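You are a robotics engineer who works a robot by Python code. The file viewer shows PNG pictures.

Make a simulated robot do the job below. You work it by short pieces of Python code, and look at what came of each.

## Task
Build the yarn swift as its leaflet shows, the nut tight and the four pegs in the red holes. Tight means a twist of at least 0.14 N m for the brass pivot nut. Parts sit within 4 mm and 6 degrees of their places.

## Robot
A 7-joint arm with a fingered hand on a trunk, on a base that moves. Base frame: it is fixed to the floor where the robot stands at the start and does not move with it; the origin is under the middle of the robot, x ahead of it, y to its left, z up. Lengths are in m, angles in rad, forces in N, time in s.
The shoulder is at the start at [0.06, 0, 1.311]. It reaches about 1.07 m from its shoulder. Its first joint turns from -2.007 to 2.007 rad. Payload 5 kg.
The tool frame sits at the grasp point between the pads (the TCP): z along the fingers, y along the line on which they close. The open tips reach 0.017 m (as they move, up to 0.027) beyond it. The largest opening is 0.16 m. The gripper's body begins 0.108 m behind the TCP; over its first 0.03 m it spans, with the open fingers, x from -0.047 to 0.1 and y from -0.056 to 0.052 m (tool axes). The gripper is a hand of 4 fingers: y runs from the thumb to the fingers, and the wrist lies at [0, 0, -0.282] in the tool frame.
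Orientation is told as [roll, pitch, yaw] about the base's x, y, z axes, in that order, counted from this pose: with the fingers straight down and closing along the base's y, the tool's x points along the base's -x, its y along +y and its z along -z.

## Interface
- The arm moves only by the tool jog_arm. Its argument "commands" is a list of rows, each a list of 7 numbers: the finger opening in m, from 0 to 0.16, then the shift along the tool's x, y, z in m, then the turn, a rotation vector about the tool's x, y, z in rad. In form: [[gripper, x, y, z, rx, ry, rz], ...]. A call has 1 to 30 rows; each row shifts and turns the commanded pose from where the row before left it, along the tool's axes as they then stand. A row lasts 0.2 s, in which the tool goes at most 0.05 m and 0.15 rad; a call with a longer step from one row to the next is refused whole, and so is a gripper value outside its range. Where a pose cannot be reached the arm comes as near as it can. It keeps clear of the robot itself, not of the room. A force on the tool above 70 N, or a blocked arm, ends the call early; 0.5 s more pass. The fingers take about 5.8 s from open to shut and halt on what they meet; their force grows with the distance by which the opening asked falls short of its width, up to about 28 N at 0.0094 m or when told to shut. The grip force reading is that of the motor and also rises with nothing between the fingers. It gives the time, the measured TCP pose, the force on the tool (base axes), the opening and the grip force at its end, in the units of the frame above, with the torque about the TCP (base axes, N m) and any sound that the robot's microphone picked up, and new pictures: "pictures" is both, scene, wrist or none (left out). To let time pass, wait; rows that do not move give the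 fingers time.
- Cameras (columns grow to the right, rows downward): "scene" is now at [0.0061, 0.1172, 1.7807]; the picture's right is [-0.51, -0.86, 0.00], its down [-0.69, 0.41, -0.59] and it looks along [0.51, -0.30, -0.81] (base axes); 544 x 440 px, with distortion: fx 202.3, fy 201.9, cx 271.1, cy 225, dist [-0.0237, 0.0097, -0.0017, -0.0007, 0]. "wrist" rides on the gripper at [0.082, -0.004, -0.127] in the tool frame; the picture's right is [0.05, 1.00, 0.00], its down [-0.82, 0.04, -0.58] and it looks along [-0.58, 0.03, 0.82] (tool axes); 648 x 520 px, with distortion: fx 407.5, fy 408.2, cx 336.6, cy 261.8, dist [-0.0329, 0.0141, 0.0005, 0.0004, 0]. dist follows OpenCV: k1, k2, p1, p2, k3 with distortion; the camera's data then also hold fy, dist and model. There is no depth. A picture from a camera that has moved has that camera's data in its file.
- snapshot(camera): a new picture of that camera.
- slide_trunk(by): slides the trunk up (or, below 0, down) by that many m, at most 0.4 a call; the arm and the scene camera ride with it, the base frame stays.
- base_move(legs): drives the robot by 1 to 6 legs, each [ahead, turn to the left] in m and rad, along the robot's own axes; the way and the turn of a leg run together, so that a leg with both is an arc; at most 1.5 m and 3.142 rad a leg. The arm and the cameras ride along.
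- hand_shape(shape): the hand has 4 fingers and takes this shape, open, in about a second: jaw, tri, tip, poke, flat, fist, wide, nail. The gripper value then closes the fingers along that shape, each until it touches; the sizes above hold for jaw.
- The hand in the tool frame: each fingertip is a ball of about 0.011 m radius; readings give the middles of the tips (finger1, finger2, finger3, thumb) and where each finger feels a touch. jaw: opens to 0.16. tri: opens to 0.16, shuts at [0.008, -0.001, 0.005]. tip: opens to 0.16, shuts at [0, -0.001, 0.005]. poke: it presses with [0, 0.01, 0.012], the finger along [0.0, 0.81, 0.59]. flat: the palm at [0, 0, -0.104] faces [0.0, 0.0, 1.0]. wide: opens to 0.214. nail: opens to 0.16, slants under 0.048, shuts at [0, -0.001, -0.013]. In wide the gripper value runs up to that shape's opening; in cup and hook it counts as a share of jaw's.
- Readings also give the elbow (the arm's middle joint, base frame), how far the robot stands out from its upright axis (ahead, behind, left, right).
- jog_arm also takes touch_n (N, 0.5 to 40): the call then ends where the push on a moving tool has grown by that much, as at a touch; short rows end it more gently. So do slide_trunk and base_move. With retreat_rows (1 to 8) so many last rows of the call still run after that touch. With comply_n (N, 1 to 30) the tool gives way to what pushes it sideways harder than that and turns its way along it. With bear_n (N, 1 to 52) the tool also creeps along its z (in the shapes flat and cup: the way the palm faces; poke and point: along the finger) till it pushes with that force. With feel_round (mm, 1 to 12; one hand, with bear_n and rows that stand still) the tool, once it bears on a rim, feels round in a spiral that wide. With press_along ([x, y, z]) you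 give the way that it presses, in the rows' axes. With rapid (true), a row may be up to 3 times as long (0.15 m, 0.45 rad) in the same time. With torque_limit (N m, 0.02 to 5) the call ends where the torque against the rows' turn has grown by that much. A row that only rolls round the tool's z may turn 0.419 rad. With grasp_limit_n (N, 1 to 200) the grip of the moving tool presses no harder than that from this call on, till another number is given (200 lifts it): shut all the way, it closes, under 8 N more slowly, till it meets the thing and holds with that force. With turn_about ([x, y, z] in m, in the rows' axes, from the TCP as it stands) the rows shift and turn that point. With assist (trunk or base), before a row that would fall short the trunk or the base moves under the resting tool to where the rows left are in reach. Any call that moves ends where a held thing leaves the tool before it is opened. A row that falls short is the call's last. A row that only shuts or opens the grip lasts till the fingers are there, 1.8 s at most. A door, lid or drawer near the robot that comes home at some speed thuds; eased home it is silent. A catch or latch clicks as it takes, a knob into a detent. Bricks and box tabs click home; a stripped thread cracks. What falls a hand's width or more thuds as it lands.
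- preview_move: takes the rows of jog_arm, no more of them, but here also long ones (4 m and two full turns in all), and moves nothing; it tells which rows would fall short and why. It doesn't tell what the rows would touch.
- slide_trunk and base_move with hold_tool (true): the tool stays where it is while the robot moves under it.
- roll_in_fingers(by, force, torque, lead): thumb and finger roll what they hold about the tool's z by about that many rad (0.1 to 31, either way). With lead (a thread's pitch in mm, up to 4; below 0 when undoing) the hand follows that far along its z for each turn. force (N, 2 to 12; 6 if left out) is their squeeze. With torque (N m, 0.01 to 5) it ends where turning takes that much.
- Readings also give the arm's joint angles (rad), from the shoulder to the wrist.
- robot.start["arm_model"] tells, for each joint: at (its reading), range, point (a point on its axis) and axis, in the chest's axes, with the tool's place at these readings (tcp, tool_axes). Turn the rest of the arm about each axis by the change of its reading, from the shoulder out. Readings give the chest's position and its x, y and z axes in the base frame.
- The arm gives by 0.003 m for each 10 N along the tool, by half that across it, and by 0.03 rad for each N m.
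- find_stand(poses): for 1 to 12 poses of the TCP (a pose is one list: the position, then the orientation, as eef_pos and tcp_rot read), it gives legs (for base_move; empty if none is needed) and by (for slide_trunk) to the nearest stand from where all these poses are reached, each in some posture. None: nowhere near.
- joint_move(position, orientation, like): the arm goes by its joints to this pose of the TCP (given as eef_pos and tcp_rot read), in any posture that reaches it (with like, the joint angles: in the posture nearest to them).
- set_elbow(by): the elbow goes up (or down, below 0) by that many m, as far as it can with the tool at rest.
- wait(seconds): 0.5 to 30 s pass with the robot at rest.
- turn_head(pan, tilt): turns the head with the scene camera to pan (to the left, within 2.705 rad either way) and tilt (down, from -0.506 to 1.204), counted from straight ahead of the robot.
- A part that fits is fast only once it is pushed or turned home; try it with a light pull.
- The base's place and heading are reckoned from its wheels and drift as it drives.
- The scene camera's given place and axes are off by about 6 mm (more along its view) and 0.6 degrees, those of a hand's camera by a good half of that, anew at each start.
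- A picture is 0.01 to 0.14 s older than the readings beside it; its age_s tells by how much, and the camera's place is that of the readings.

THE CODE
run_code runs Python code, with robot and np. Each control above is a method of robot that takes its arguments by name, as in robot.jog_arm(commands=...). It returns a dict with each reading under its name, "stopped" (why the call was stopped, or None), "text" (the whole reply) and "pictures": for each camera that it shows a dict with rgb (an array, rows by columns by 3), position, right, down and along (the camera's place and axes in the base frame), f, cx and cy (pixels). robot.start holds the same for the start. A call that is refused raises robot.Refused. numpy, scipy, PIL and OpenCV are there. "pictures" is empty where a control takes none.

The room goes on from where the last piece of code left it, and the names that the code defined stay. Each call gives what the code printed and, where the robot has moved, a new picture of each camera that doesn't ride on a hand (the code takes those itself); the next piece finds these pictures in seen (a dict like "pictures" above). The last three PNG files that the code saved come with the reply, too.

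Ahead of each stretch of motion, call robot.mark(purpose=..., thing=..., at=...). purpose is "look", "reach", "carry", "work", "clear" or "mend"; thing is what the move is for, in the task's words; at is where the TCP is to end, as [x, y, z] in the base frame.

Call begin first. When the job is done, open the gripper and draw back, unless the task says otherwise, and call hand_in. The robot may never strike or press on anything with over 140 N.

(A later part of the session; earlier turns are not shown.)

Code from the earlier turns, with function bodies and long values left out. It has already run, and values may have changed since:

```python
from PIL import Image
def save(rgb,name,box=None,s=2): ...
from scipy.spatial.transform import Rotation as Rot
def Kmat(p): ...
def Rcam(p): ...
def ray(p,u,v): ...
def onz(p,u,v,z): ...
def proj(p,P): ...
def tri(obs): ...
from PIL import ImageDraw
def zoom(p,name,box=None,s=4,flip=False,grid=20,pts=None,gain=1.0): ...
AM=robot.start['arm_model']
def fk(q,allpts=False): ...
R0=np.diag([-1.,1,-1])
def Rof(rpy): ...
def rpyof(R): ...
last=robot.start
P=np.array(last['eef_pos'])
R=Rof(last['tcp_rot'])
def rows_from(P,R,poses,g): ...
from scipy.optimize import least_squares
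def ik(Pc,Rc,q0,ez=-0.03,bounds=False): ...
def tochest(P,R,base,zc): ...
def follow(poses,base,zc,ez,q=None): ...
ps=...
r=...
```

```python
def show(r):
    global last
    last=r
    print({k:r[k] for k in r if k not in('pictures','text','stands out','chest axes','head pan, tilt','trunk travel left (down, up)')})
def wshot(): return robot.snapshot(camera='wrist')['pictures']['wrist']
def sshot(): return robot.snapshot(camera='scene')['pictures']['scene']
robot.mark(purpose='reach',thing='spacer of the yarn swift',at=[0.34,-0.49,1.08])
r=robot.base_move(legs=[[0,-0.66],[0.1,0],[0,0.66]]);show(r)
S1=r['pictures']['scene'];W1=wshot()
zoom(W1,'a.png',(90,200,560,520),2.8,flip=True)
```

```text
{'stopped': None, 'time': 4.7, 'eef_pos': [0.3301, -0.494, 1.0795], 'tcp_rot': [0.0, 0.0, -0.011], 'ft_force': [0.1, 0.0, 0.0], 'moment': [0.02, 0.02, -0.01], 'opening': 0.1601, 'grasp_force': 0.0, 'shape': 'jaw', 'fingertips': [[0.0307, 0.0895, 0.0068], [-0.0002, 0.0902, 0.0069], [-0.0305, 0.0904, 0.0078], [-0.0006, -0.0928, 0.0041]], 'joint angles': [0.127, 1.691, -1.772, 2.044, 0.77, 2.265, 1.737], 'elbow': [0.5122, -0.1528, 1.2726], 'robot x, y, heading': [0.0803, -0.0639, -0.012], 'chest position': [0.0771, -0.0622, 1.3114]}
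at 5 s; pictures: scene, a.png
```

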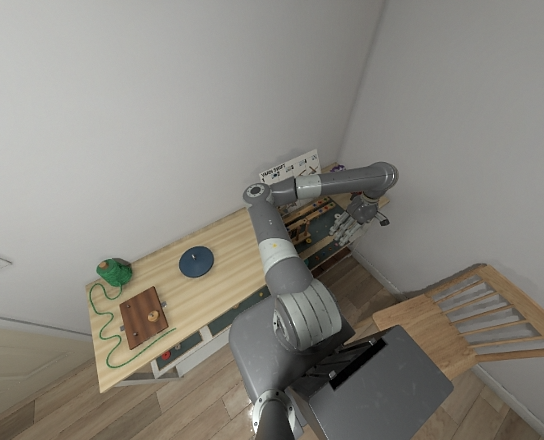

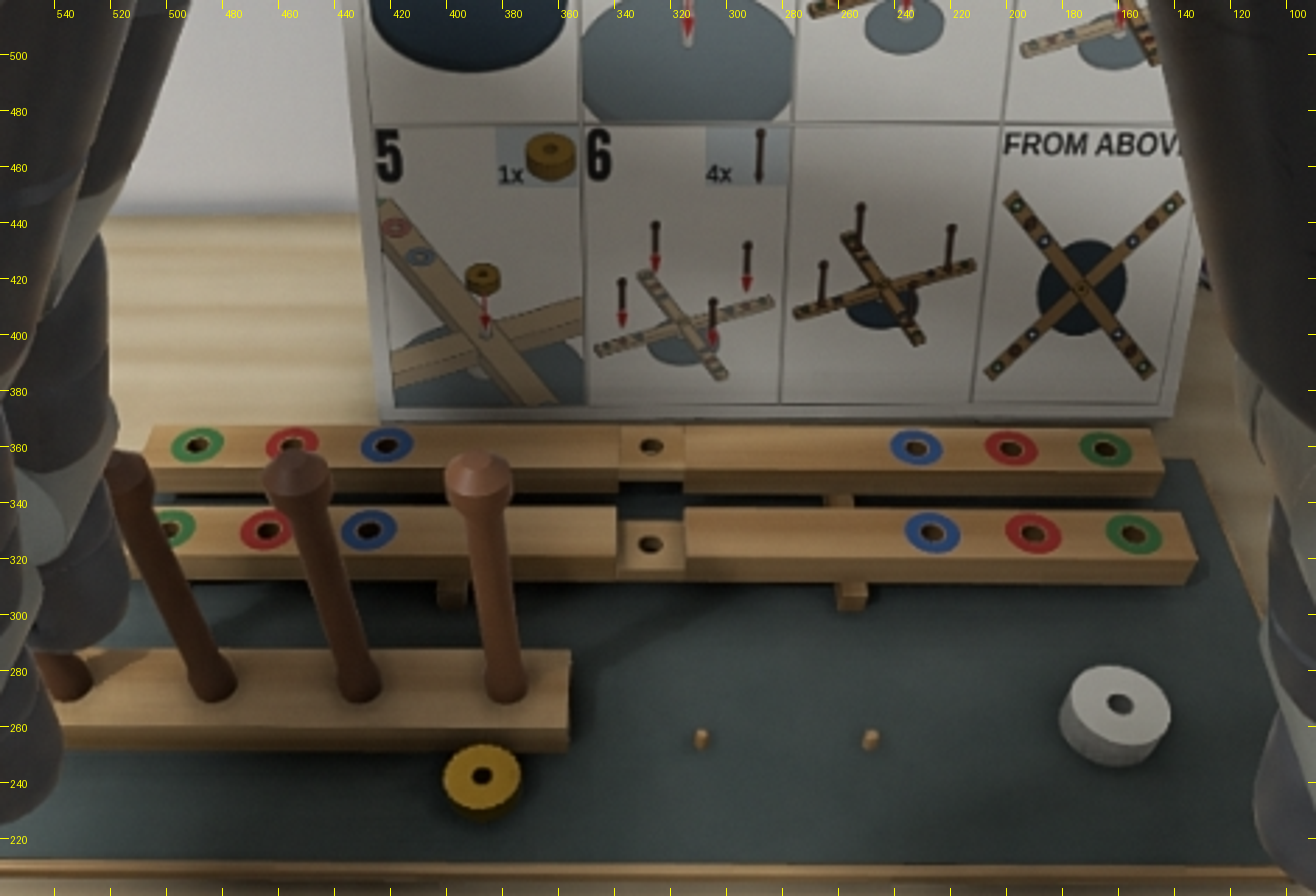

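```python
from scipy.interpolate import PchipInterpolator
from scipy.spatial.transform import Slerp
def cur(): return np.array(last['eef_pos']),Rof(last['tcp_rot'])
def path(wps,g=None,step=0.04,rstep=0.13,blend=0.03,ease=True):
    """wps: list of (P,rpy); corners are rounded; returns rows"""
    P0,Ra=cur();Ps=[P0]+[np.array(w[0],float) for w in wps]
    e0=np.array(last['tcp_rot'],float);Es=[e0]+[np.array(w[1],float) for w in wps]
    while Es[1][2]-Es[0][2]>np.pi+0.6: Es[0][2]+=2*np.pi
    X=np.array([np.r_[p/step,e/rstep] for p,e in zip(Ps,Es)])
    pts=[X[0]]
    for i in range(1,len(X)-1):
        a=X[i]-X[i-1];b=X[i+1]-X[i];la,lb=np.linalg.norm(a),np.linalg.norm(b);d=min(blend/step,la*.5,lb*.5)
        A=X[i]-a/la*d;B=X[i]+b/lb*d
        for t in np.linspace(0,1,9): pts.append((1-t)**2*A+2*t*(1-t)*X[i]+t*t*B)
    pts.append(X[-1]);pts=np.array(pts);D=np.diff(pts,axis=0)
    s=np.r_[0,np.cumsum(np.maximum(np.linalg.norm(D[:,:3],axis=1),np.linalg.norm(D[:,3:],axis=1))+1e-9)]
    L=s[-1];n=max(1,int(np.ceil(L)))
    if ease and L>2:
        n+=2;wv=np.ones(n);wv[[0,-1]]=0.35;wv[[1,-2]]=0.7
    else: wv=np.ones(n)
    ss=np.cumsum(wv)/wv.sum()*L
    Y=np.array([np.interp(ss,s,pts[:,k]) for k in range(6)]).T
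    poses=[(y[:3]*step,Rof(y[3:]*rstep)) for y in Y]
    return rows_from(P0,Ra,poses,G if g is None else g)
G=0.16
def go(wps,g=None,check=True,pictures='wrist',step=0.04,rstep=0.13,blend=0.03,ease=True,**kw):
    global G
    if g is not None: G=g
    rows=path(wps,G,step,rstep,blend,ease)
    if check and len(rows)<=30:
        t=robot.preview_move(commands=rows)['text']
        if not t.startswith('every row'): print('PREVIEW',t);return None
    for i in range(0,len(rows),30):
        r=robot.jog_arm(commands=rows[i:i+30],pictures=pictures,**kw)
        if r['stopped']: break
    show(r);return r
robot.mark(purpose='reach',thing='spacer of the yarn swift',at=[0.53,-0.688,0.83])
r=robot.hand_shape(shape='tip');show(r)
r=go([([0.42,-0.57,1.075],[0,-0.2,0.05])])
W2=wshot()
zoom(W2,'a.png',(90,220,600,520),2.6,flip=True)
zoom(W2,'b.png',None,1.6,flip=True)
```

```text
{'stopped': None, 'time': 5.6, 'eef_pos': [0.3298, -0.494, 1.0796], 'tcp_rot': [0.0, 0.0, -0.011], 'ft_force': [0.1, -0.1, -0.4], 'moment': [0.0, 0.01, 0.0], 'opening': 0.1601, 'grasp_force': 0.1, 'shape': 'tip', 'fingertips': [[0.0295, 0.1234, -0.013], [-0.0002, 0.0902, 0.0069], [-0.0294, 0.1228, -0.0141], [0.0004, -0.0924, 0.0042]], 'joint angles': [0.127, 1.691, -1.77, 2.044, 0.77, 2.265, 1.737], 'elbow': [0.5114, -0.1535, 1.2709], 'robot x, y, heading': [0.0803, -0.0639, -0.012], 'chest position': [0.0771, -0.0621, 1.3114]}
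{'stopped': None, 'time': 7.1, 'eef_pos': [0.4206, -0.5685, 1.0759], 'tcp_rot': [0.003, -0.198, 0.05], 'ft_force': [-0.7, -0.6, 0.4], 'moment': [0.02, -0.01, -0.02], 'opening': 0.1601, 'grasp_force': 0.1, 'shape': 'tip', 'fingertips': [[0.0299, 0.1246, -0.0146], [0.0003, 0.0904, 0.0062], [-0.0303, 0.1252, -0.0149], [0.0004, -0.0924, 0.0042]], 'joint angles': [0.267, 1.656, -1.737, 1.754, 0.939, 2.339, 1.813], 'elbow': [0.4949, -0.2073, 1.2861], "joints allow a turn about the tool's z of": [1.396, -6.283], 'robot x, y, heading': [0.0803, -0.0639, -0.012], 'chest position': [0.0771, -0.0618, 1.3114]}
at 7 s; pictures: scene, a.png, b.png
```

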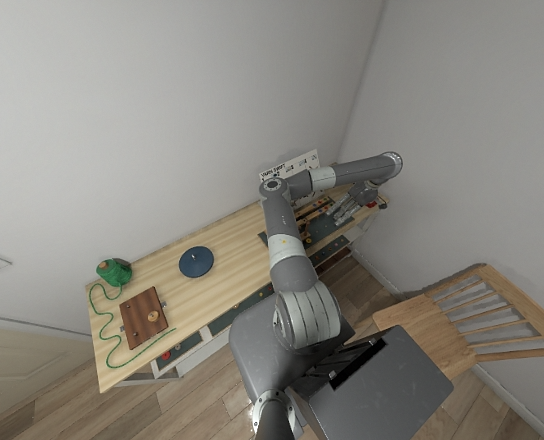

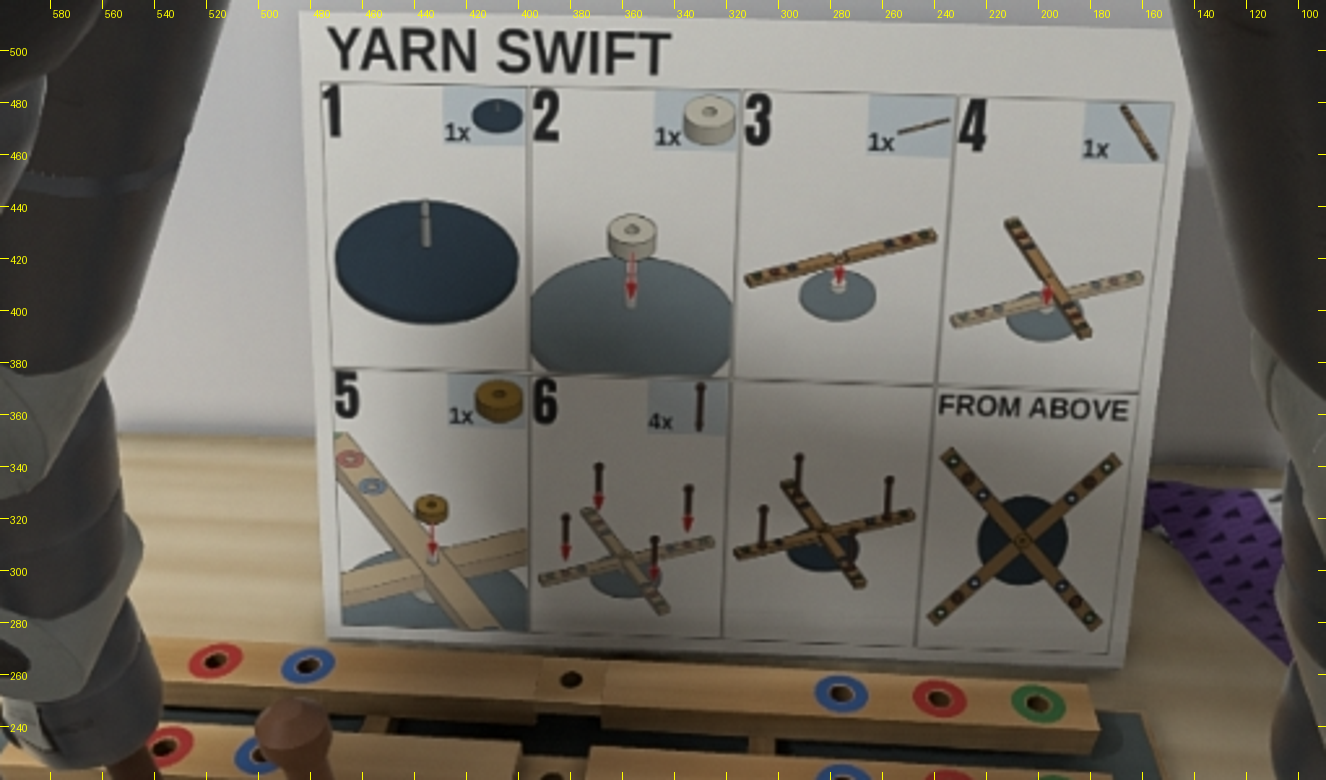

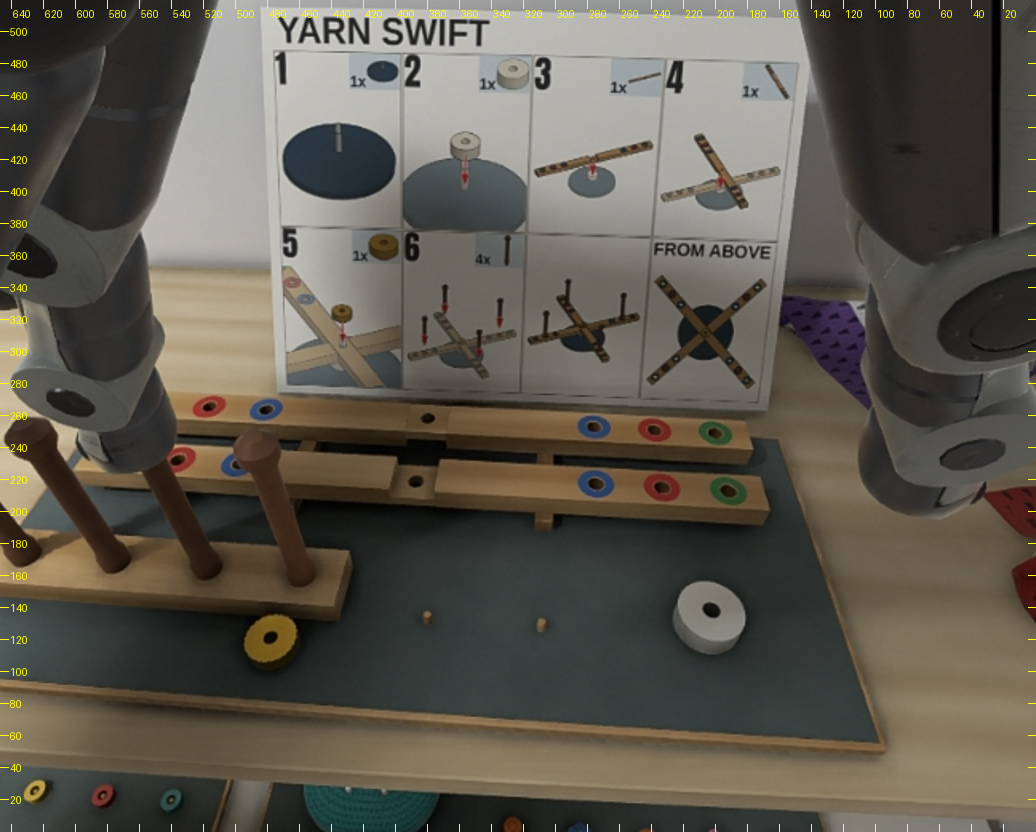

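```python
from scipy.ndimage import map_coordinates,gaussian_filter1d
def samp(p,Pts):
    uv=np.atleast_2d(proj(p,Pts.reshape(-1,3)));im=np.asarray(p['rgb']).astype(float)
    return np.stack([map_coordinates(im[...,c],[uv[:,1],uv[:,0]],order=1,mode='constant') for c in range(3)],-1).reshape(Pts.shape[:-1]+(3,))
def circ(p,C,r,w=0.003,it=3,ang=(0,360),fixr=False,Rp=np.eye(3),fs=0.0002):
    C=np.array(C,float);th=np.radians(np.linspace(ang[0],ang[1],72,endpoint=False));r0=r
    for k in range(it):
        rr=np.linspace(max(r-w,0.0005),r+w,61);dirs=np.c_[np.cos(th),np.sin(th),0*th]
        Pts=C+(dirs@Rp.T)[:,None,:]*rr[None,:,None]
        v=samp(p,Pts);gr=np.linalg.norm(gaussian_filter1d(v,0.0004/(rr[1]-rr[0]),axis=1,order=1,mode='nearest'),axis=2)
        e=rr[gr.argmax(1)];xy=dirs[:,:2]*e[:,None]
        s=least_squares(lambda a:np.linalg.norm(xy-a[:2],axis=1)-(r0 if fixr else a[2]),[0,0,r],loss='cauchy',f_scale=fs*(3 if k==0 else 1),x_scale=0.001)
        E=C+np.c_[xy,0*th]@Rp.T
        C=C+Rp@np.r_[s.x[:2],0];r=r0 if fixr else s.x[2];w=max(w*0.6,0.001)
    return dict(C=C,r=r,res=np.median(abs(s.fun)),uv=proj(p,C),pts=proj(p,E))
def top(p,name,x0,x1,y0,y1,z,res=0.0005,gain=1.0,marks=None,grid=0.02):
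    xs=np.arange(x1,x0,-res);ys=np.arange(y1,y0,-res);X,Y=np.meshgrid(xs,ys,indexing='ij')
    im=Image.fromarray(np.clip(samp(p,np.stack([X,Y,0*X+z],-1))*gain,0,255).astype(np.uint8));d=ImageDraw.Draw(im)
    for x in np.arange(np.ceil(x0/grid)*grid,x1,grid): d.line([(0,(x1-x)/res),(8,(x1-x)/res)],fill=(255,255,0));d.text((10,(x1-x)/res-5),'%.3f'%x,fill=(255,255,0))
    for y in np.arange(np.ceil(y0/grid)*grid,y1,grid): d.line([((y1-y)/res,0),((y1-y)/res,8)],fill=(255,255,0));d.text(((y1-y)/res-12,10),'%.3f'%y,fill=(255,255,0))
    for m in (marks if marks is not None else []):
        a,b=(y1-m[1])/res,(x1-m[0])/res;d.line([(a-5,b),(a+5,b)],fill=(255,0,255));d.line([(a,b-5),(a,b+5)],fill=(255,0,255))
    if name: im.save(name)
    return im
ini={'spacer':((160,268),(203.5,138.5),0.02),'nut':((387,242.5),(478.5,121),0.015),
'NRb':((227,329.3),(275.3,217.5),0.0115),'NRr':((190.5,329),(234,215),0.0115),'NRg':((154.5,329),(192.7,212.5),0.0115),
'FRb':((232,359.5),(276.5,253),0.0115),'FRr':((198,359.3),(238.5,251),0.0115),'FRg':((164.5,359.3),(200.5,249),0.0115),
'FLb':((421.5,360.5),(481.3,263.7),0.0115),'Fc':((327,360.3),(380.3,258.3),0.0045),'Nc':((327.3,325.3),(387.5,219),0.0045)}
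FEAT={};OBS={}
IM={'W1':W1,'W2':W2}
for k,(a,b,rr) in ini.items():
    X,_=tri([(W1,*a),(W2,*b)]);o=[];s=''
    for n,uv in (('W1',a),('W2',b)):
        c=circ(IM[n],onz(IM[n],*uv,X[2]),rr,0.0025);o.append((IM[n],*c['uv']));OBS[(n,k)]=c['uv'];s+=' r%.4f e%.4f'%(c['r'],c['res'])
    X,e=tri(o);FEAT[k]=[X,c['r']];print(k,X,e,s)
top(W1,'a.png',0.44,0.74,-0.78,-0.22,0.842,gain=1.2)
```

```text
spacer [ 0.528 -0.689  0.834] [array([-0.1, -0.1]), array([0. , 0.1])]  r0.0200 e0.0001 r0.0199 e0.0001
nut [ 0.4844 -0.4324  0.8313] [array([-0.1, -0.2]), array([0.1, 0.2])]  r0.0148 e0.0001 r0.0147 e0.0001
NRb [ 0.6108 -0.6193  0.8448] [array([-0.1, -0.2]), array([0.1, 0.3])]  r0.0123 e0.0001 r0.0122 e0.0001
NRr [ 0.6121 -0.664   0.8452] [array([-0.1, -0.2]), array([0. , 0.2])]  r0.0122 e0.0001 r0.0122 e0.0001
NRg [ 0.6134 -0.7088  0.8455] [array([-0.1, -0.2]), array([0. , 0.2])]  r0.0121 e0.0001 r0.0121 e0.0001
FRb [ 0.6671 -0.6184  0.8441] [array([-0.1, -0.3]), array([0.1, 0.3])]  r0.0121 e0.0001 r0.0120 e0.0001
FRr [ 0.6676 -0.663   0.8452] [array([-0.1, -0.2]), array([0. , 0.3])]  r0.0121 e0.0001 r0.0121 e0.0001
FRg [ 0.6691 -0.7078  0.8451] [array([-0.1, -0.2]), array([0. , 0.2])]  r0.0121 e0.0001 r0.0120 e0.0001
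FLb [ 0.6586 -0.3686  0.8438] [array([-0.1, -0.3]), array([0.1, 0.3])]  r0.0122 e0.0001 r0.0123 e0.0001
Fc [ 0.6627 -0.4937  0.8436] [array([-0. , -0.2]), array([0. , 0.2])]  r0.0055 e0.0001 r0.0051 e0.0001
Nc [ 0.6069 -0.4947  0.8359] [array([-0. , -0.1]), array([0. , 0.2])]  r0.0053 e0.0001 r0.0053 e0.0001
at 7 s; pictures: a.png
```

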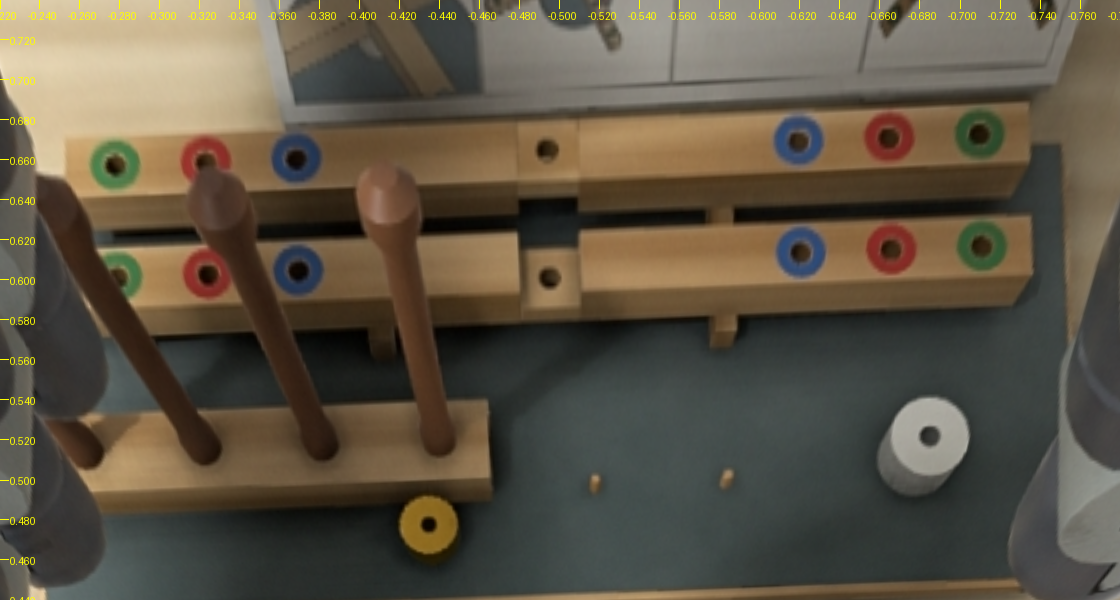

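```python
r=go([([0.522,-0.685,1.01],[0,0,0.65])],g=0.066)
W3=wshot();IM['W3']=W3;POSE={'W3':cur()}
r=robot.slide_trunk(by=-0.11);show(r)
W4=wshot();IM['W4']=W4;POSE['W4']=cur()
zoom(W3,'a.png',None,1.6,flip=True)
zoom(W4,'b.png',None,1.6,flip=True)
```

```text
{'stopped': None, 'time': 8.9, 'eef_pos': [0.5213, -0.6863, 1.0108], 'tcp_rot': [-0.006, 0.001, 0.652], 'ft_force': [0.0, 0.5, -0.4], 'moment': [-0.04, -0.01, 0.01], 'opening': 0.074, 'grasp_force': 6.5, 'shape': 'tip', 'fingertips': [[0.0299, 0.1246, -0.0146], [-0.0003, 0.0452, 0.0063], [-0.0303, 0.1252, -0.0149], [0.0005, -0.0531, 0.004]], 'joint angles': [0.557, 1.761, -1.892, 0.944, 1.192, 2.112, 1.878], 'elbow': [0.4386, -0.3014, 1.2524], "joints allow a turn about the tool's z of": [1.047, -5.76], 'robot x, y, heading': [0.0803, -0.0639, -0.012], 'chest position': [0.0772, -0.0619, 1.3113]}
{'stopped': None, 'time': 11.0, 'eef_pos': [0.5198, -0.6864, 0.8996], 'tcp_rot': [-0.007, 0.002, 0.651], 'ft_force': [-0.2, 0.4, 0.7], 'moment': [0.02, 0.02, 0.01], 'opening': 0.0662, 'grasp_force': 0.1, 'shape': 'tip', 'fingertips': [[0.0303, 0.1163, -0.0061], [0.0007, 0.0429, 0.0055], [-0.0296, 0.116, -0.0062], [0.0001, -0.046, 0.0035]], 'joint angles': [0.555, 1.768, -1.897, 0.948, 1.204, 2.11, 1.881], 'elbow': [0.4415, -0.3002, 1.141], 'robot x, y, heading': [0.0803, -0.0639, -0.012], 'chest position': [0.0779, -0.0621, 1.2038]}
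at 11 s; pictures: scene, a.png, b.png
```

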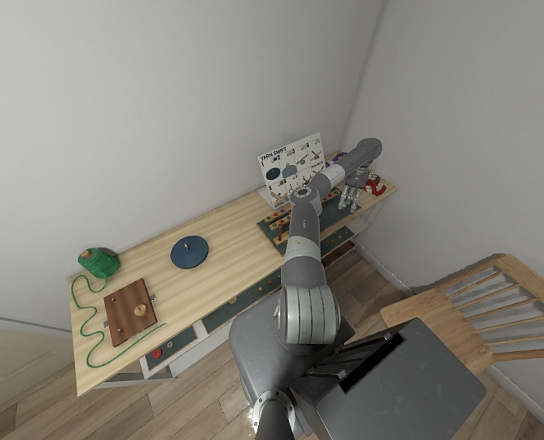

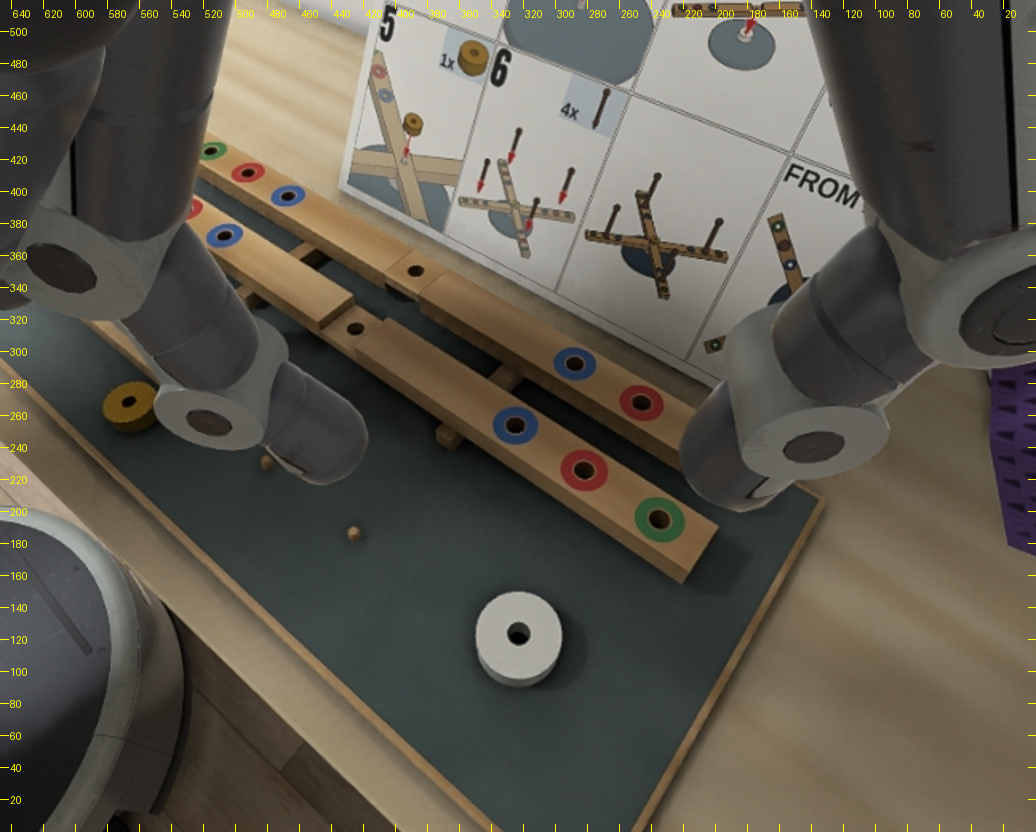

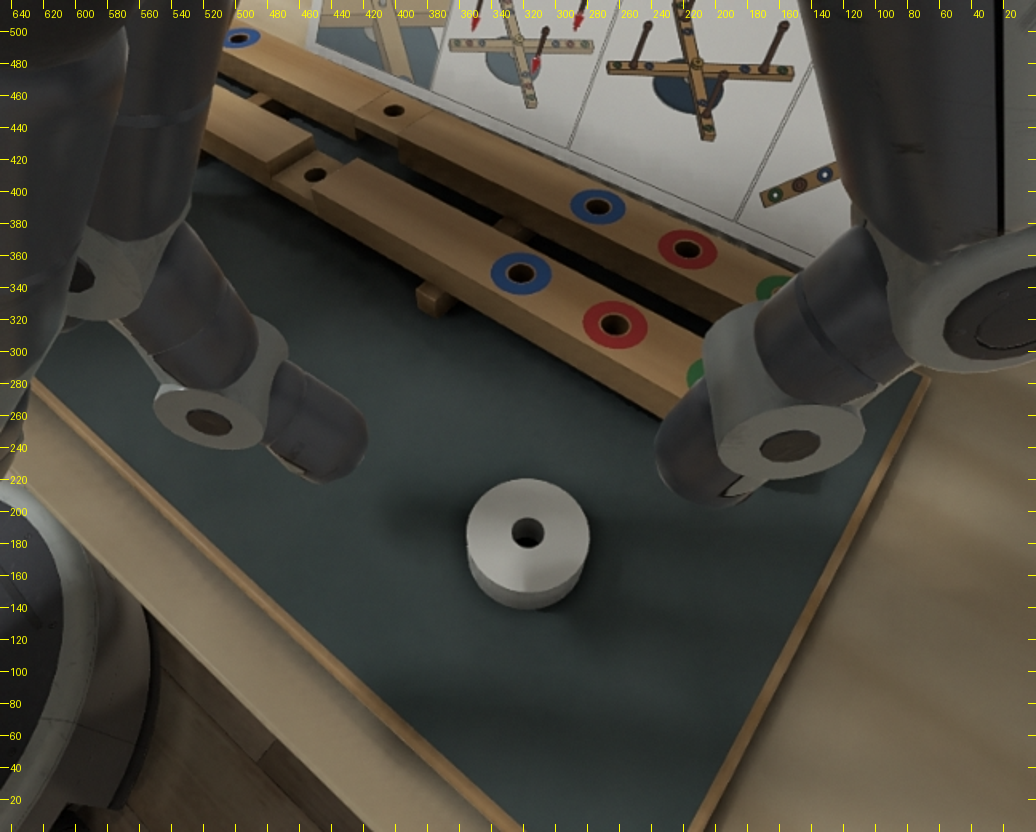

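```python
# nominal camera in tool frame
Pt,Rt=POSE['W4'];CAMP=Rt.T@(np.array(W4['position'])-Pt);CAMR=Rt.T@Rcam(W4);print(CAMP,CAMR)
CAL=np.zeros(6)
def cal(p,c=None,d=None):
    c=CAL if c is None else c
    Rc=Rcam(p);u,_,vt=np.linalg.svd(Rc);Rc=u@vt;Rtool=Rc@CAMR.T
    q=dict(p);q['position']=np.array(p['position'])+Rtool@c[:3];Rn=Rc@Rot.from_rotvec(c[3:]).as_matrix()
    if d is not None: q['position']=q['position']+d[:3];Rn=Rot.from_rotvec(d[3:]).as_matrix()@Rn
    q['right'],q['down'],q['along']=Rn.T;return q
def observe(n,keys,w=0.003,**kw):
    for k in keys:
        c=circ(cal(IM[n]),FEAT[k][0],FEAT[k][1],w,**kw);OBS[(n,k)]=c['uv'];print(n,k,c['C']-FEAT[k][0],'r %.4f e %.5f'%(c['r'],c['res']),np.round(c['uv'],1))
DP={}
def bundle(verbose=True,sp=0.0004,sr=0.001):
    global CAL
    ns=sorted({n for n,k in OBS});ks=[k for k in FEAT if sum(1 for o in OBS if o[1]==k)>=2]
    def f(x):
        c=x[:6];D=x[6:6+6*len(ns)].reshape(-1,6);X=x[6+6*len(ns):].reshape(-1,3);out=[]
        for i,n in enumerate(ns):
            idx=[j for j,k in enumerate(ks) if (n,k) in OBS]
            if idx: out.append(((np.atleast_2d(proj(cal(IM[n],c,D[i]),X[idx]))-np.array([OBS[(n,ks[j])] for j in idx]))/0.25).ravel())
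        return np.r_[np.concatenate(out),c[:3]/0.003,c[3:]/0.006,(D/np.r_[[sp]*3,[sr]*3]).ravel()]
    x0=np.r_[CAL,np.zeros(6*len(ns)),np.ravel([FEAT[k][0] for k in ks])]
    s=least_squares(f,x0,x_scale=0.001,loss='soft_l1',f_scale=2);CAL=s.x[:6]
    sd=np.sqrt(np.diag(np.linalg.inv(s.jac.T@s.jac)))
    print('CAL',CAL,'sd',sd[:6],'rms',np.sqrt(np.mean(s.fun**2)),'max',abs(s.fun).max())
    for i,n in enumerate(ns):
        DP[n]=s.x[6+6*i:12+6*i]
        if verbose: print(n,DP[n])
    for j,k in enumerate(ks):
        o=6+6*len(ns)+3*j;FEAT[k][0]=s.x[o:o+3]
        if verbose: print(k,FEAT[k][0],sd[o:o+3])
observe('W3',['spacer','NRb','NRr','NRg','FRb','FRr','FLb','Fc','Nc'])
observe('W4',['spacer','NRb','NRr','FRb','FRr','Fc','Nc'])
bundle()
```

```text
[ 0.0808 -0.0054 -0.1276] [[ 0.0519 -0.8151 -0.5769]
 [ 0.9986  0.0425  0.0297]
 [ 0.0004 -0.5776  0.8163]]
W3 spacer [ 0.0033 -0.0016  0.    ] r 0.0200 e 0.00007 [322.9 123.5]
W3 NRb [ 0.003 -0.001  0.   ] r 0.0123 e 0.00010 [325.1 253.7]
W3 NRr [ 0.0031 -0.0012  0.    ] r 0.0123 e 0.00008 [282.  225.7]
W3 NRg [ 0.0032 -0.0014  0.    ] r 0.0123 e 0.00006 [234.8 194.9]
W3 FRb [ 0.0029 -0.0006  0.    ] r 0.0124 e 0.00012 [287.8 292.2]
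W3 FRr [ 0.0032 -0.0013  0.    ] r 0.0123 e 0.00008 [246.2 267.8]
W3 FLb [ 0.0028 -0.0007  0.    ] r 0.0123 e 0.00010 [467.2 397.1]
W3 Fc [ 0.0027 -0.0004  0.    ] r 0.0053 e 0.00009 [387.4 350.1]
W3 Nc [ 0.0028 -0.0008  0.    ] r 0.0053 e 0.00012 [425.1 314. ]
W4 spacer [ 0.0023 -0.0032  0.    ] r 0.0206 e 0.00033 [318.1 179.2]
W4 NRb [-0.0001 -0.0001  0.    ] r 0.0098 e 0.00042 [327.3 344.6]
W4 NRr [-0.0001 -0.0012  0.    ] r 0.0098 e 0.00040 [267.  311.2]
W4 FRb [-0.0002 -0.0009  0.    ] r 0.0099 e 0.00033 [276.7 386.2]
W4 FRr [-0.0004 -0.0018  0.    ] r 0.0099 e 0.00043 [220.1 358.8]
W4 Fc [0.0001 0.0024 0.    ] r 0.0073 e 0.00030 [407.5 448.5]
W4 Nc [ 0.005  -0.0003  0.    ] r 0.0054 e 0.00009 [450.4 409.9]
CAL [-0.0012  0.0015  0.001   0.0051  0.0048  0.0015] sd [0.0016 0.002  0.0025 0.0028 0.0033 0.0039] rms 2.0359754356112654 max 11.650106598580123
W1 [-0.      0.      0.      0.0001 -0.0001  0.    ]
W2 [ 0.0001 -0.      0.      0.0001 -0.0002 -0.0004]
W3 [-0.0002 -0.     -0.      0.0007  0.0004  0.0007]
W4 [ 0.0002  0.     -0.     -0.0011 -0.0001 -0.0003]
spacer [ 0.5319 -0.6882  0.8245] [0.0014 0.0017 0.0029]
nut [ 0.4842 -0.4285  0.8285] [0.0014 0.0015 0.0034]
NRb [ 0.6119 -0.616   0.8402] [0.0013 0.0014 0.0028]
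NRr [ 0.6148 -0.6615  0.8386] [0.0014 0.0015 0.0029]
NRg [ 0.6171 -0.7071  0.838 ] [0.0015 0.0016 0.003 ]
FRb [ 0.6694 -0.6152  0.8384] [0.0013 0.0014 0.0029]
FRr [ 0.6718 -0.6606  0.8378] [0.0014 0.0015 0.0029]
FRg [ 0.6735 -0.7061  0.8372] [0.0032 0.0019 0.0038]
FLb [ 0.6597 -0.3639  0.8396] [0.0014 0.0012 0.0031]
Fc [ 0.6616 -0.4901  0.8413] [0.0013 0.0013 0.003 ]
Nc [ 0.6088 -0.4907  0.8311] [0.0013 0.0013 0.003 ]
at 11 s; pictures: none, as the robot has not moved
```

```python
def hough(p,C,r,S=0.008,ds=0.0005,ang=(0,360)):
    th=np.radians(np.linspace(ang[0],ang[1],36,endpoint=False));d=np.c_[np.cos(th),np.sin(th),0*th]
    g=np.arange(-S,S+1e-9,ds);X,Y=np.meshgrid(g,g,indexing='ij');O=np.stack([X,Y,0*X],-1).reshape(-1,1,3)+C
    sc=np.sqrt(np.linalg.norm(samp(p,O+d*(r-0.0007))-samp(p,O+d*(r+0.0007)),axis=2)).mean(1)
    return O[sc.argmax(),0]
def observe(n,keys,S=0.008,w=0.0018,**kw):
    for k in keys:
        p=cal(IM[n]);c=circ(p,hough(p,FEAT[k][0],FEAT[k][1],S,ang=kw.get('ang',(0,360))),FEAT[k][1],w,**kw)
        ok=c['res']<0.00022 and abs(c['r']-FEAT[k][1])<0.0012
        if ok: OBS[(n,k)]=c['uv']
        else: OBS.pop((n,k),None)
        print(n,k,c['C']-FEAT[k][0],'r %.4f e %.5f'%(c['r'],c['res']),np.round(c['uv'],1),'' if ok else 'REJECT')
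for o in [o for o in OBS if o[0]=='W4']: del OBS[o]
bundle(False)
observe('W4',['spacer','NRb','NRr','FRb','FRr','Fc','Nc','FLb'])
bundle()
```

```text
CAL [-0.0012  0.0016  0.0011 -0.0012  0.0019 -0.0004] sd [0.002  0.0021 0.0025 0.0034 0.0037 0.0043] rms 0.1676718813854262 max 0.5398511668238427
W4 spacer [0.0029 0.0007 0.    ] r 0.0201 e 0.00004 [317.3 186.6] 
W4 NRb [0.0029 0.0007 0.    ] r 0.0124 e 0.00004 [321.5 348.8] 
W4 NRr [0.0029 0.0008 0.    ] r 0.0124 e 0.00007 [262.7 316.8] 
W4 FRb [0.0029 0.0008 0.    ] r 0.0123 e 0.00006 [273.5 390.5] 
W4 FRr [0.0028 0.0008 0.    ] r 0.0124 e 0.00006 [217.5 363.8] 
W4 Fc [0.0031 0.0008 0.    ] r 0.0054 e 0.00007 [401.  450.2] 
W4 Nc [0.0029 0.0009 0.    ] r 0.0055 e 0.00013 [450.3 410.1] 
W4 FLb [0.0037 0.001  0.    ] r 0.0118 e 0.00017 [497.1 495.8] 
CAL [-0.0007  0.0031  0.0016 -0.0036  0.0016 -0.001 ] sd [0.0016 0.0021 0.0025 0.0026 0.0034 0.004 ] rms 0.46815024755256895 max 2.7754670622590365
W1 [-0.0001  0.     -0.0001  0.0004  0.0003 -0.0002]
W2 [ 0.0001  0.      0.0001  0.0004 -0.0005 -0.0003]
W3 [ 0.0008  0.0003 -0.0001 -0.0001 -0.0008 -0.0002]
W4 [-0.0011 -0.0003  0.     -0.0005  0.0005  0.0008]
spacer [ 0.5323 -0.6861  0.8305] [0.0014 0.0017 0.0029]
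nut [ 0.487  -0.4281  0.8295] [0.0014 0.0016 0.0034]
NRb [ 0.6147 -0.6156  0.8427] [0.0013 0.0015 0.0029]
NRr [ 0.6163 -0.6606  0.8427] [0.0014 0.0016 0.0029]
NRg [ 0.6179 -0.7058  0.8427] [0.0015 0.0016 0.003 ]
FRb [ 0.6705 -0.6144  0.8428] [0.0014 0.0015 0.0029]
FRr [ 0.6721 -0.6595  0.8429] [0.0015 0.0015 0.003 ]
FRg [ 0.6741 -0.7047  0.8425] [0.0032 0.002  0.0038]
FLb [ 0.6621 -0.3637  0.8425] [0.0013 0.0014 0.0031]
Fc [ 0.6658 -0.4894  0.8426] [0.0012 0.0014 0.003 ]
Nc [ 0.6101 -0.4904  0.8343] [0.0012 0.0014 0.0029]
at 11 s; pictures: none, as the robot has not moved
```

```python
bundle(True,sp=0.001,sr=0.0015)
def toolcam(p,c=None):
    q=dict(p);q['position']=CAMP.copy();u,_,vt=np.linalg.svd(CAMR);q['right'],q['down'],q['along']=(u@vt).T;return cal(q,c)
def ballpts(p,C,r):
    d=np.array(C)-p['position'];L=np.linalg.norm(d);d/=L;a=np.cross(d,[0.3,0.2,1]);a/=np.linalg.norm(a);b=np.cross(d,a)
    th=np.linspace(0,2*np.pi,40);return proj(p,np.array(C)-d*r*r/L+r*np.sqrt(1-r*r/L/L)*(np.outer(np.cos(th),a)+np.outer(np.sin(th),b)))
def ringpts(p,C,r,n=40,Rp=np.eye(3)):
    th=np.linspace(0,2*np.pi,n,endpoint=False);return proj(p,np.array(C)+r*np.c_[np.cos(th),np.sin(th),0*th]@Rp.T)
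tc=toolcam(W4);p=cal(W4);sp=onz(p,*OBS[('W4','spacer')],FEAT['spacer'][0][2]);print(sp)
pts=np.r_[ballpts(tc,last['fingertips'][1],0.011),ballpts(tc,last['fingertips'][3],0.012),ringpts(p,sp,0.02),ringpts(p,sp-[0,0,0.02],0.02),ringpts(p,sp,0.0053)]
zoom(W4,'a.png',(100,120,570,340),2.8,flip=True,pts=pts,gain=1.6)
zoom(W4,'b.png',(260,125,380,235),8,flip=True,pts=pts,gain=1.4)
```

```text
CAL [-0.0004  0.0024  0.0008 -0.0019  0.0022 -0.0011] sd [0.0022 0.0024 0.0028 0.0033 0.004  0.0049] rms 0.29173109549867693 max 1.5775668115696924
W1 [-0.      0.0001  0.      0.0002  0.     -0.0001]
W2 [ 0.0004  0.      0.0003  0.0004 -0.0006 -0.0003]
W3 [ 0.0009  0.0003 -0.0002  0.     -0.0004 -0.    ]
W4 [-0.0016 -0.0004 -0.0001 -0.0006  0.0005  0.0007]
spacer [ 0.5321 -0.6869  0.8301] [0.002  0.0023 0.0035]
nut [ 0.4865 -0.4284  0.8295] [0.002  0.0021 0.0039]
NRb [ 0.6146 -0.6162  0.8424] [0.0019 0.0021 0.0035]
NRr [ 0.6163 -0.6613  0.8424] [0.002  0.0022 0.0035]
NRg [ 0.618  -0.7065  0.8423] [0.0021 0.0023 0.0036]
FRb [ 0.6705 -0.615   0.8425] [0.002  0.0021 0.0035]
FRr [ 0.6722 -0.6601  0.8425] [0.0021 0.0022 0.0036]
FRg [ 0.6743 -0.7055  0.842 ] [0.0036 0.0026 0.0044]
FLb [ 0.6619 -0.3638  0.8421] [0.0021 0.002  0.0038]
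Fc [ 0.6657 -0.4897  0.8423] [0.0019 0.0019 0.0036]
Nc [ 0.6099 -0.4907  0.834 ] [0.0018 0.0019 0.0036]
[ 0.5339 -0.6863  0.8301]
at 11 s; pictures: a.png, b.png
```

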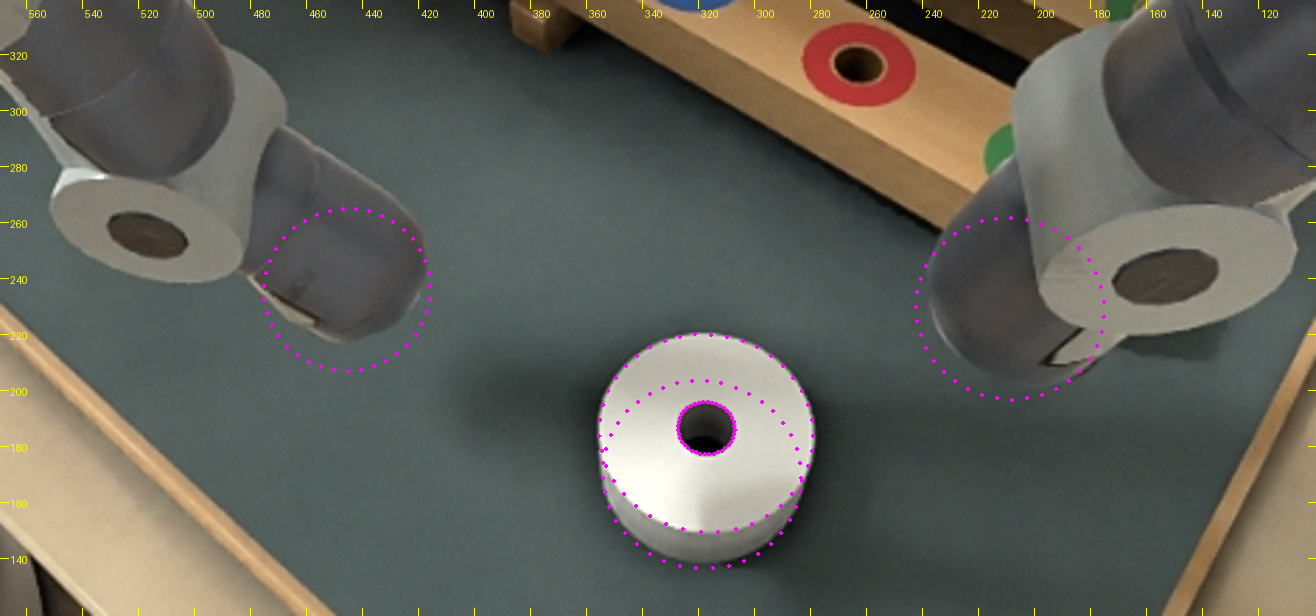

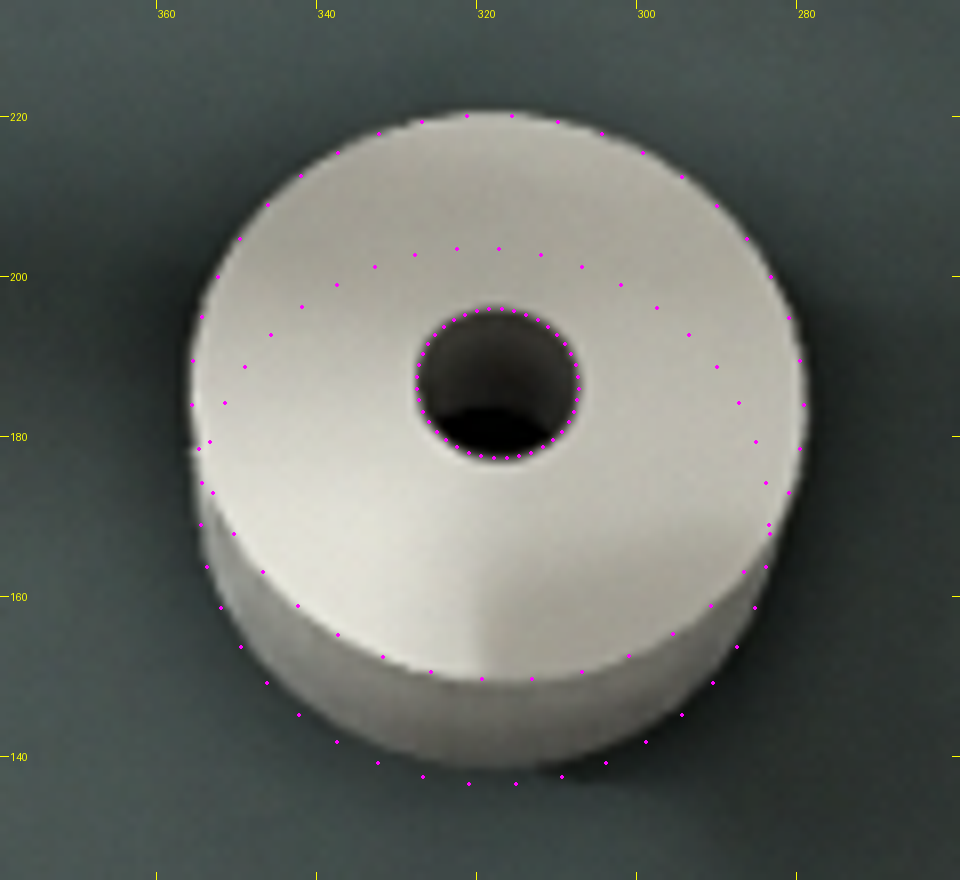

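```python
Rt=Rof([0,0,0.65]);tgt=sp+Rt@np.array([0.001,0.0015,0])
r=go([([tgt[0],tgt[1],0.865],[0,0,0.65]),([tgt[0],tgt[1],0.842],[0,0,0.65])],g=0.058,step=0.02)
W5=wshot();IM['W5']=W5;POSE['W5']=cur()
observe('W5',['spacer','NRb','NRr','FRb','FRr'])
zoom(W5,'a.png',None,1.8,flip=True,gain=1.3)
```

```text
{'stopped': None, 'time': 12.6, 'eef_pos': [0.534, -0.6854, 0.8424], 'tcp_rot': [0.005, 0.0, 0.65], 'ft_force': [-0.1, -0.7, 0.6], 'moment': [-0.01, 0.07, 0.04], 'opening': 0.0577, 'grasp_force': 0.0, 'shape': 'tip', 'fingertips': [[0.03, 0.1241, -0.0151], [0.0003, 0.0393, 0.0059], [-0.0293, 0.1258, -0.0154], [0.0, -0.0419, 0.004]], 'joint angles': [0.585, 1.826, -1.885, 0.846, 1.307, 2.0, 2.009], 'elbow': [0.4293, -0.3042, 1.116], "joints allow a turn about the tool's z of": [0.873, -5.236], 'robot x, y, heading': [0.0803, -0.0639, -0.012], 'chest position': [0.0784, -0.0618, 1.2005]}
W5 spacer [0.0018 0.0003 0.    ] r 0.0203 e 0.00004 [330.2 225.7] 
W5 NRb [0.0026 0.0008 0.    ] r 0.0125 e 0.00004 [332.7 419.6] 
W5 NRr [0.0024 0.0003 0.    ] r 0.0125 e 0.00004 [258.2 385.3] 
W5 FRb [0.0028 0.0006 0.    ] r 0.0125 e 0.00007 [272.4 463.2] 
W5 FRr [0.0027 0.0003 0.    ] r 0.0125 e 0.00007 [202.3 436.2]
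at 13 s; pictures: scene, a.png
```

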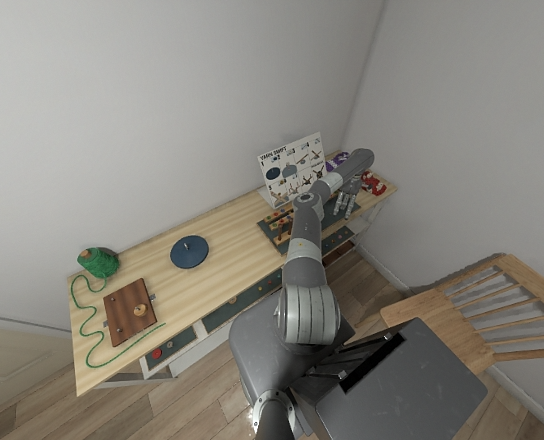

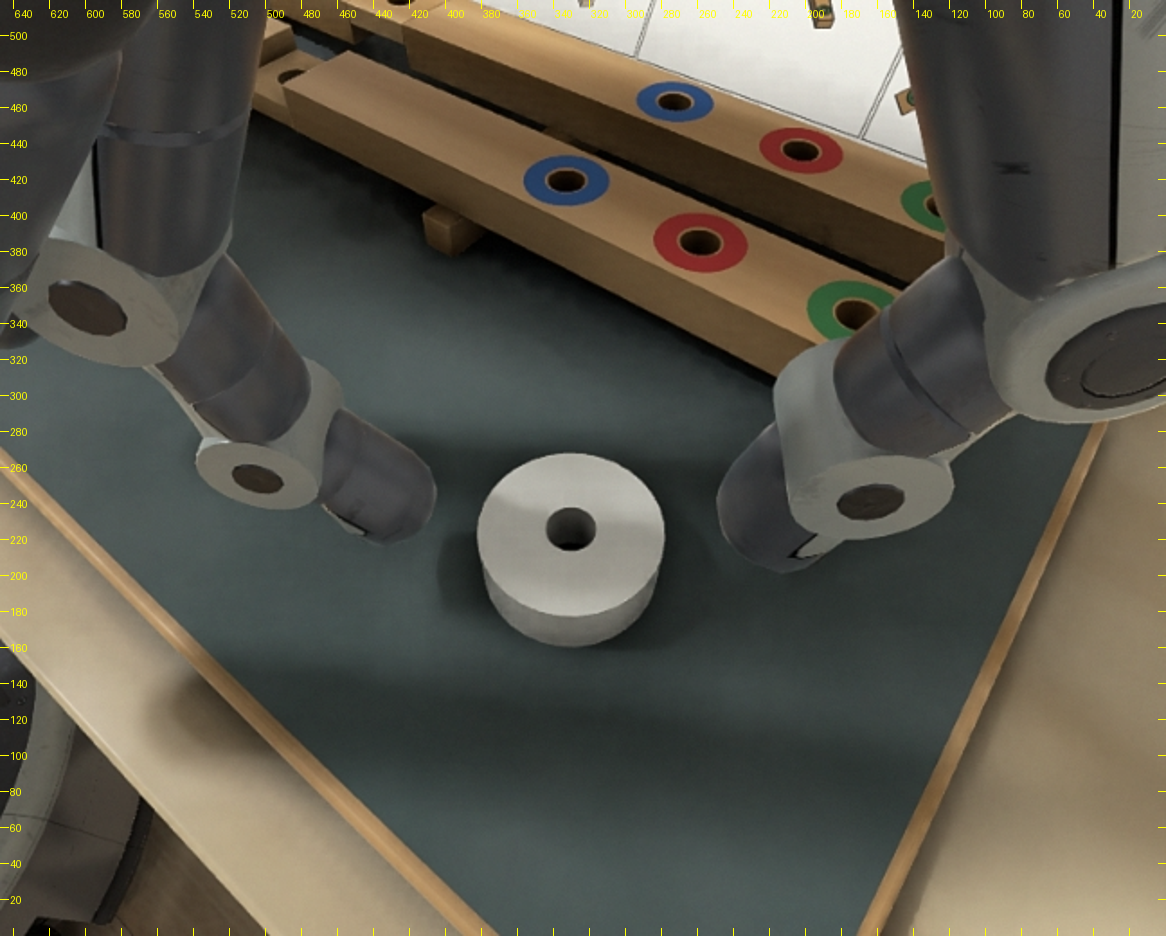

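```python
def rel(d,n=1,g=None,rz=0.0,pictures='none',quiet=False,still=0,**kw):
    """shift d in base axes, yaw rz about base z, in n rows"""
    global G,last
    if g is not None: G=g
    P,R=cur();d=np.array(d,float)
    rows=rows_from(P,R,[(P+d*(i+1)/n,Rot.from_euler('z',rz*(i+1)/n).as_matrix()@R) for i in range(n)],G)+[[float(G),0,0,0,0,0,0]]*still
    r=robot.jog_arm(commands=rows,pictures=pictures,**kw)
    if quiet: last=r
    else: show(r)
    return r
P,R=cur()
r=rel(R@np.array([0.001,0,0])+[0,0,-0.014],5,touch_n=2.5)
W6=wshot()
zoom(W6,'a.png',(150,140,520,340),3,flip=True,gain=1.3)
```

```text
{'stopped': "stopped in row 5: the force on the tool changed by as much as was asked; the commanded pose now lies on the row's line, as far along as the tool got", 'time': 14.4, 'eef_pos': [0.5312, -0.6856, 0.8282], 'tcp_rot': [0.005, 0.0, 0.65], 'ft_force': [-0.6, -0.8, 0.8], 'moment': [0.01, 0.0, 0.0], 'opening': 0.0578, 'grasp_force': 0.2, 'shape': 'tip', 'fingertips': [[0.03, 0.1241, -0.0151], [0.0003, 0.0393, 0.0059], [-0.0293, 0.1258, -0.0154], [0.0006, -0.0422, 0.0045]], 'touch': [None, [0.0032, 0.039, 0.0192], None, [0.0042, -0.0471, 0.0178]], 'joint angles': [0.588, 1.838, -1.873, 0.841, 1.321, 1.972, 2.021], 'elbow': [0.4265, -0.3038, 1.1108], "joints allow a turn about the tool's z of": [0.873, -5.236], 'robot x, y, heading': [0.0803, -0.0639, -0.012], 'chest position': [0.0783, -0.0618, 1.2006], 'stopped in row 5': "the force on the tool changed by as much as was asked; the commanded pose now lies on the row's line, as far along as the tool got"}
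at 14 s; pictures: scene, a.png
```

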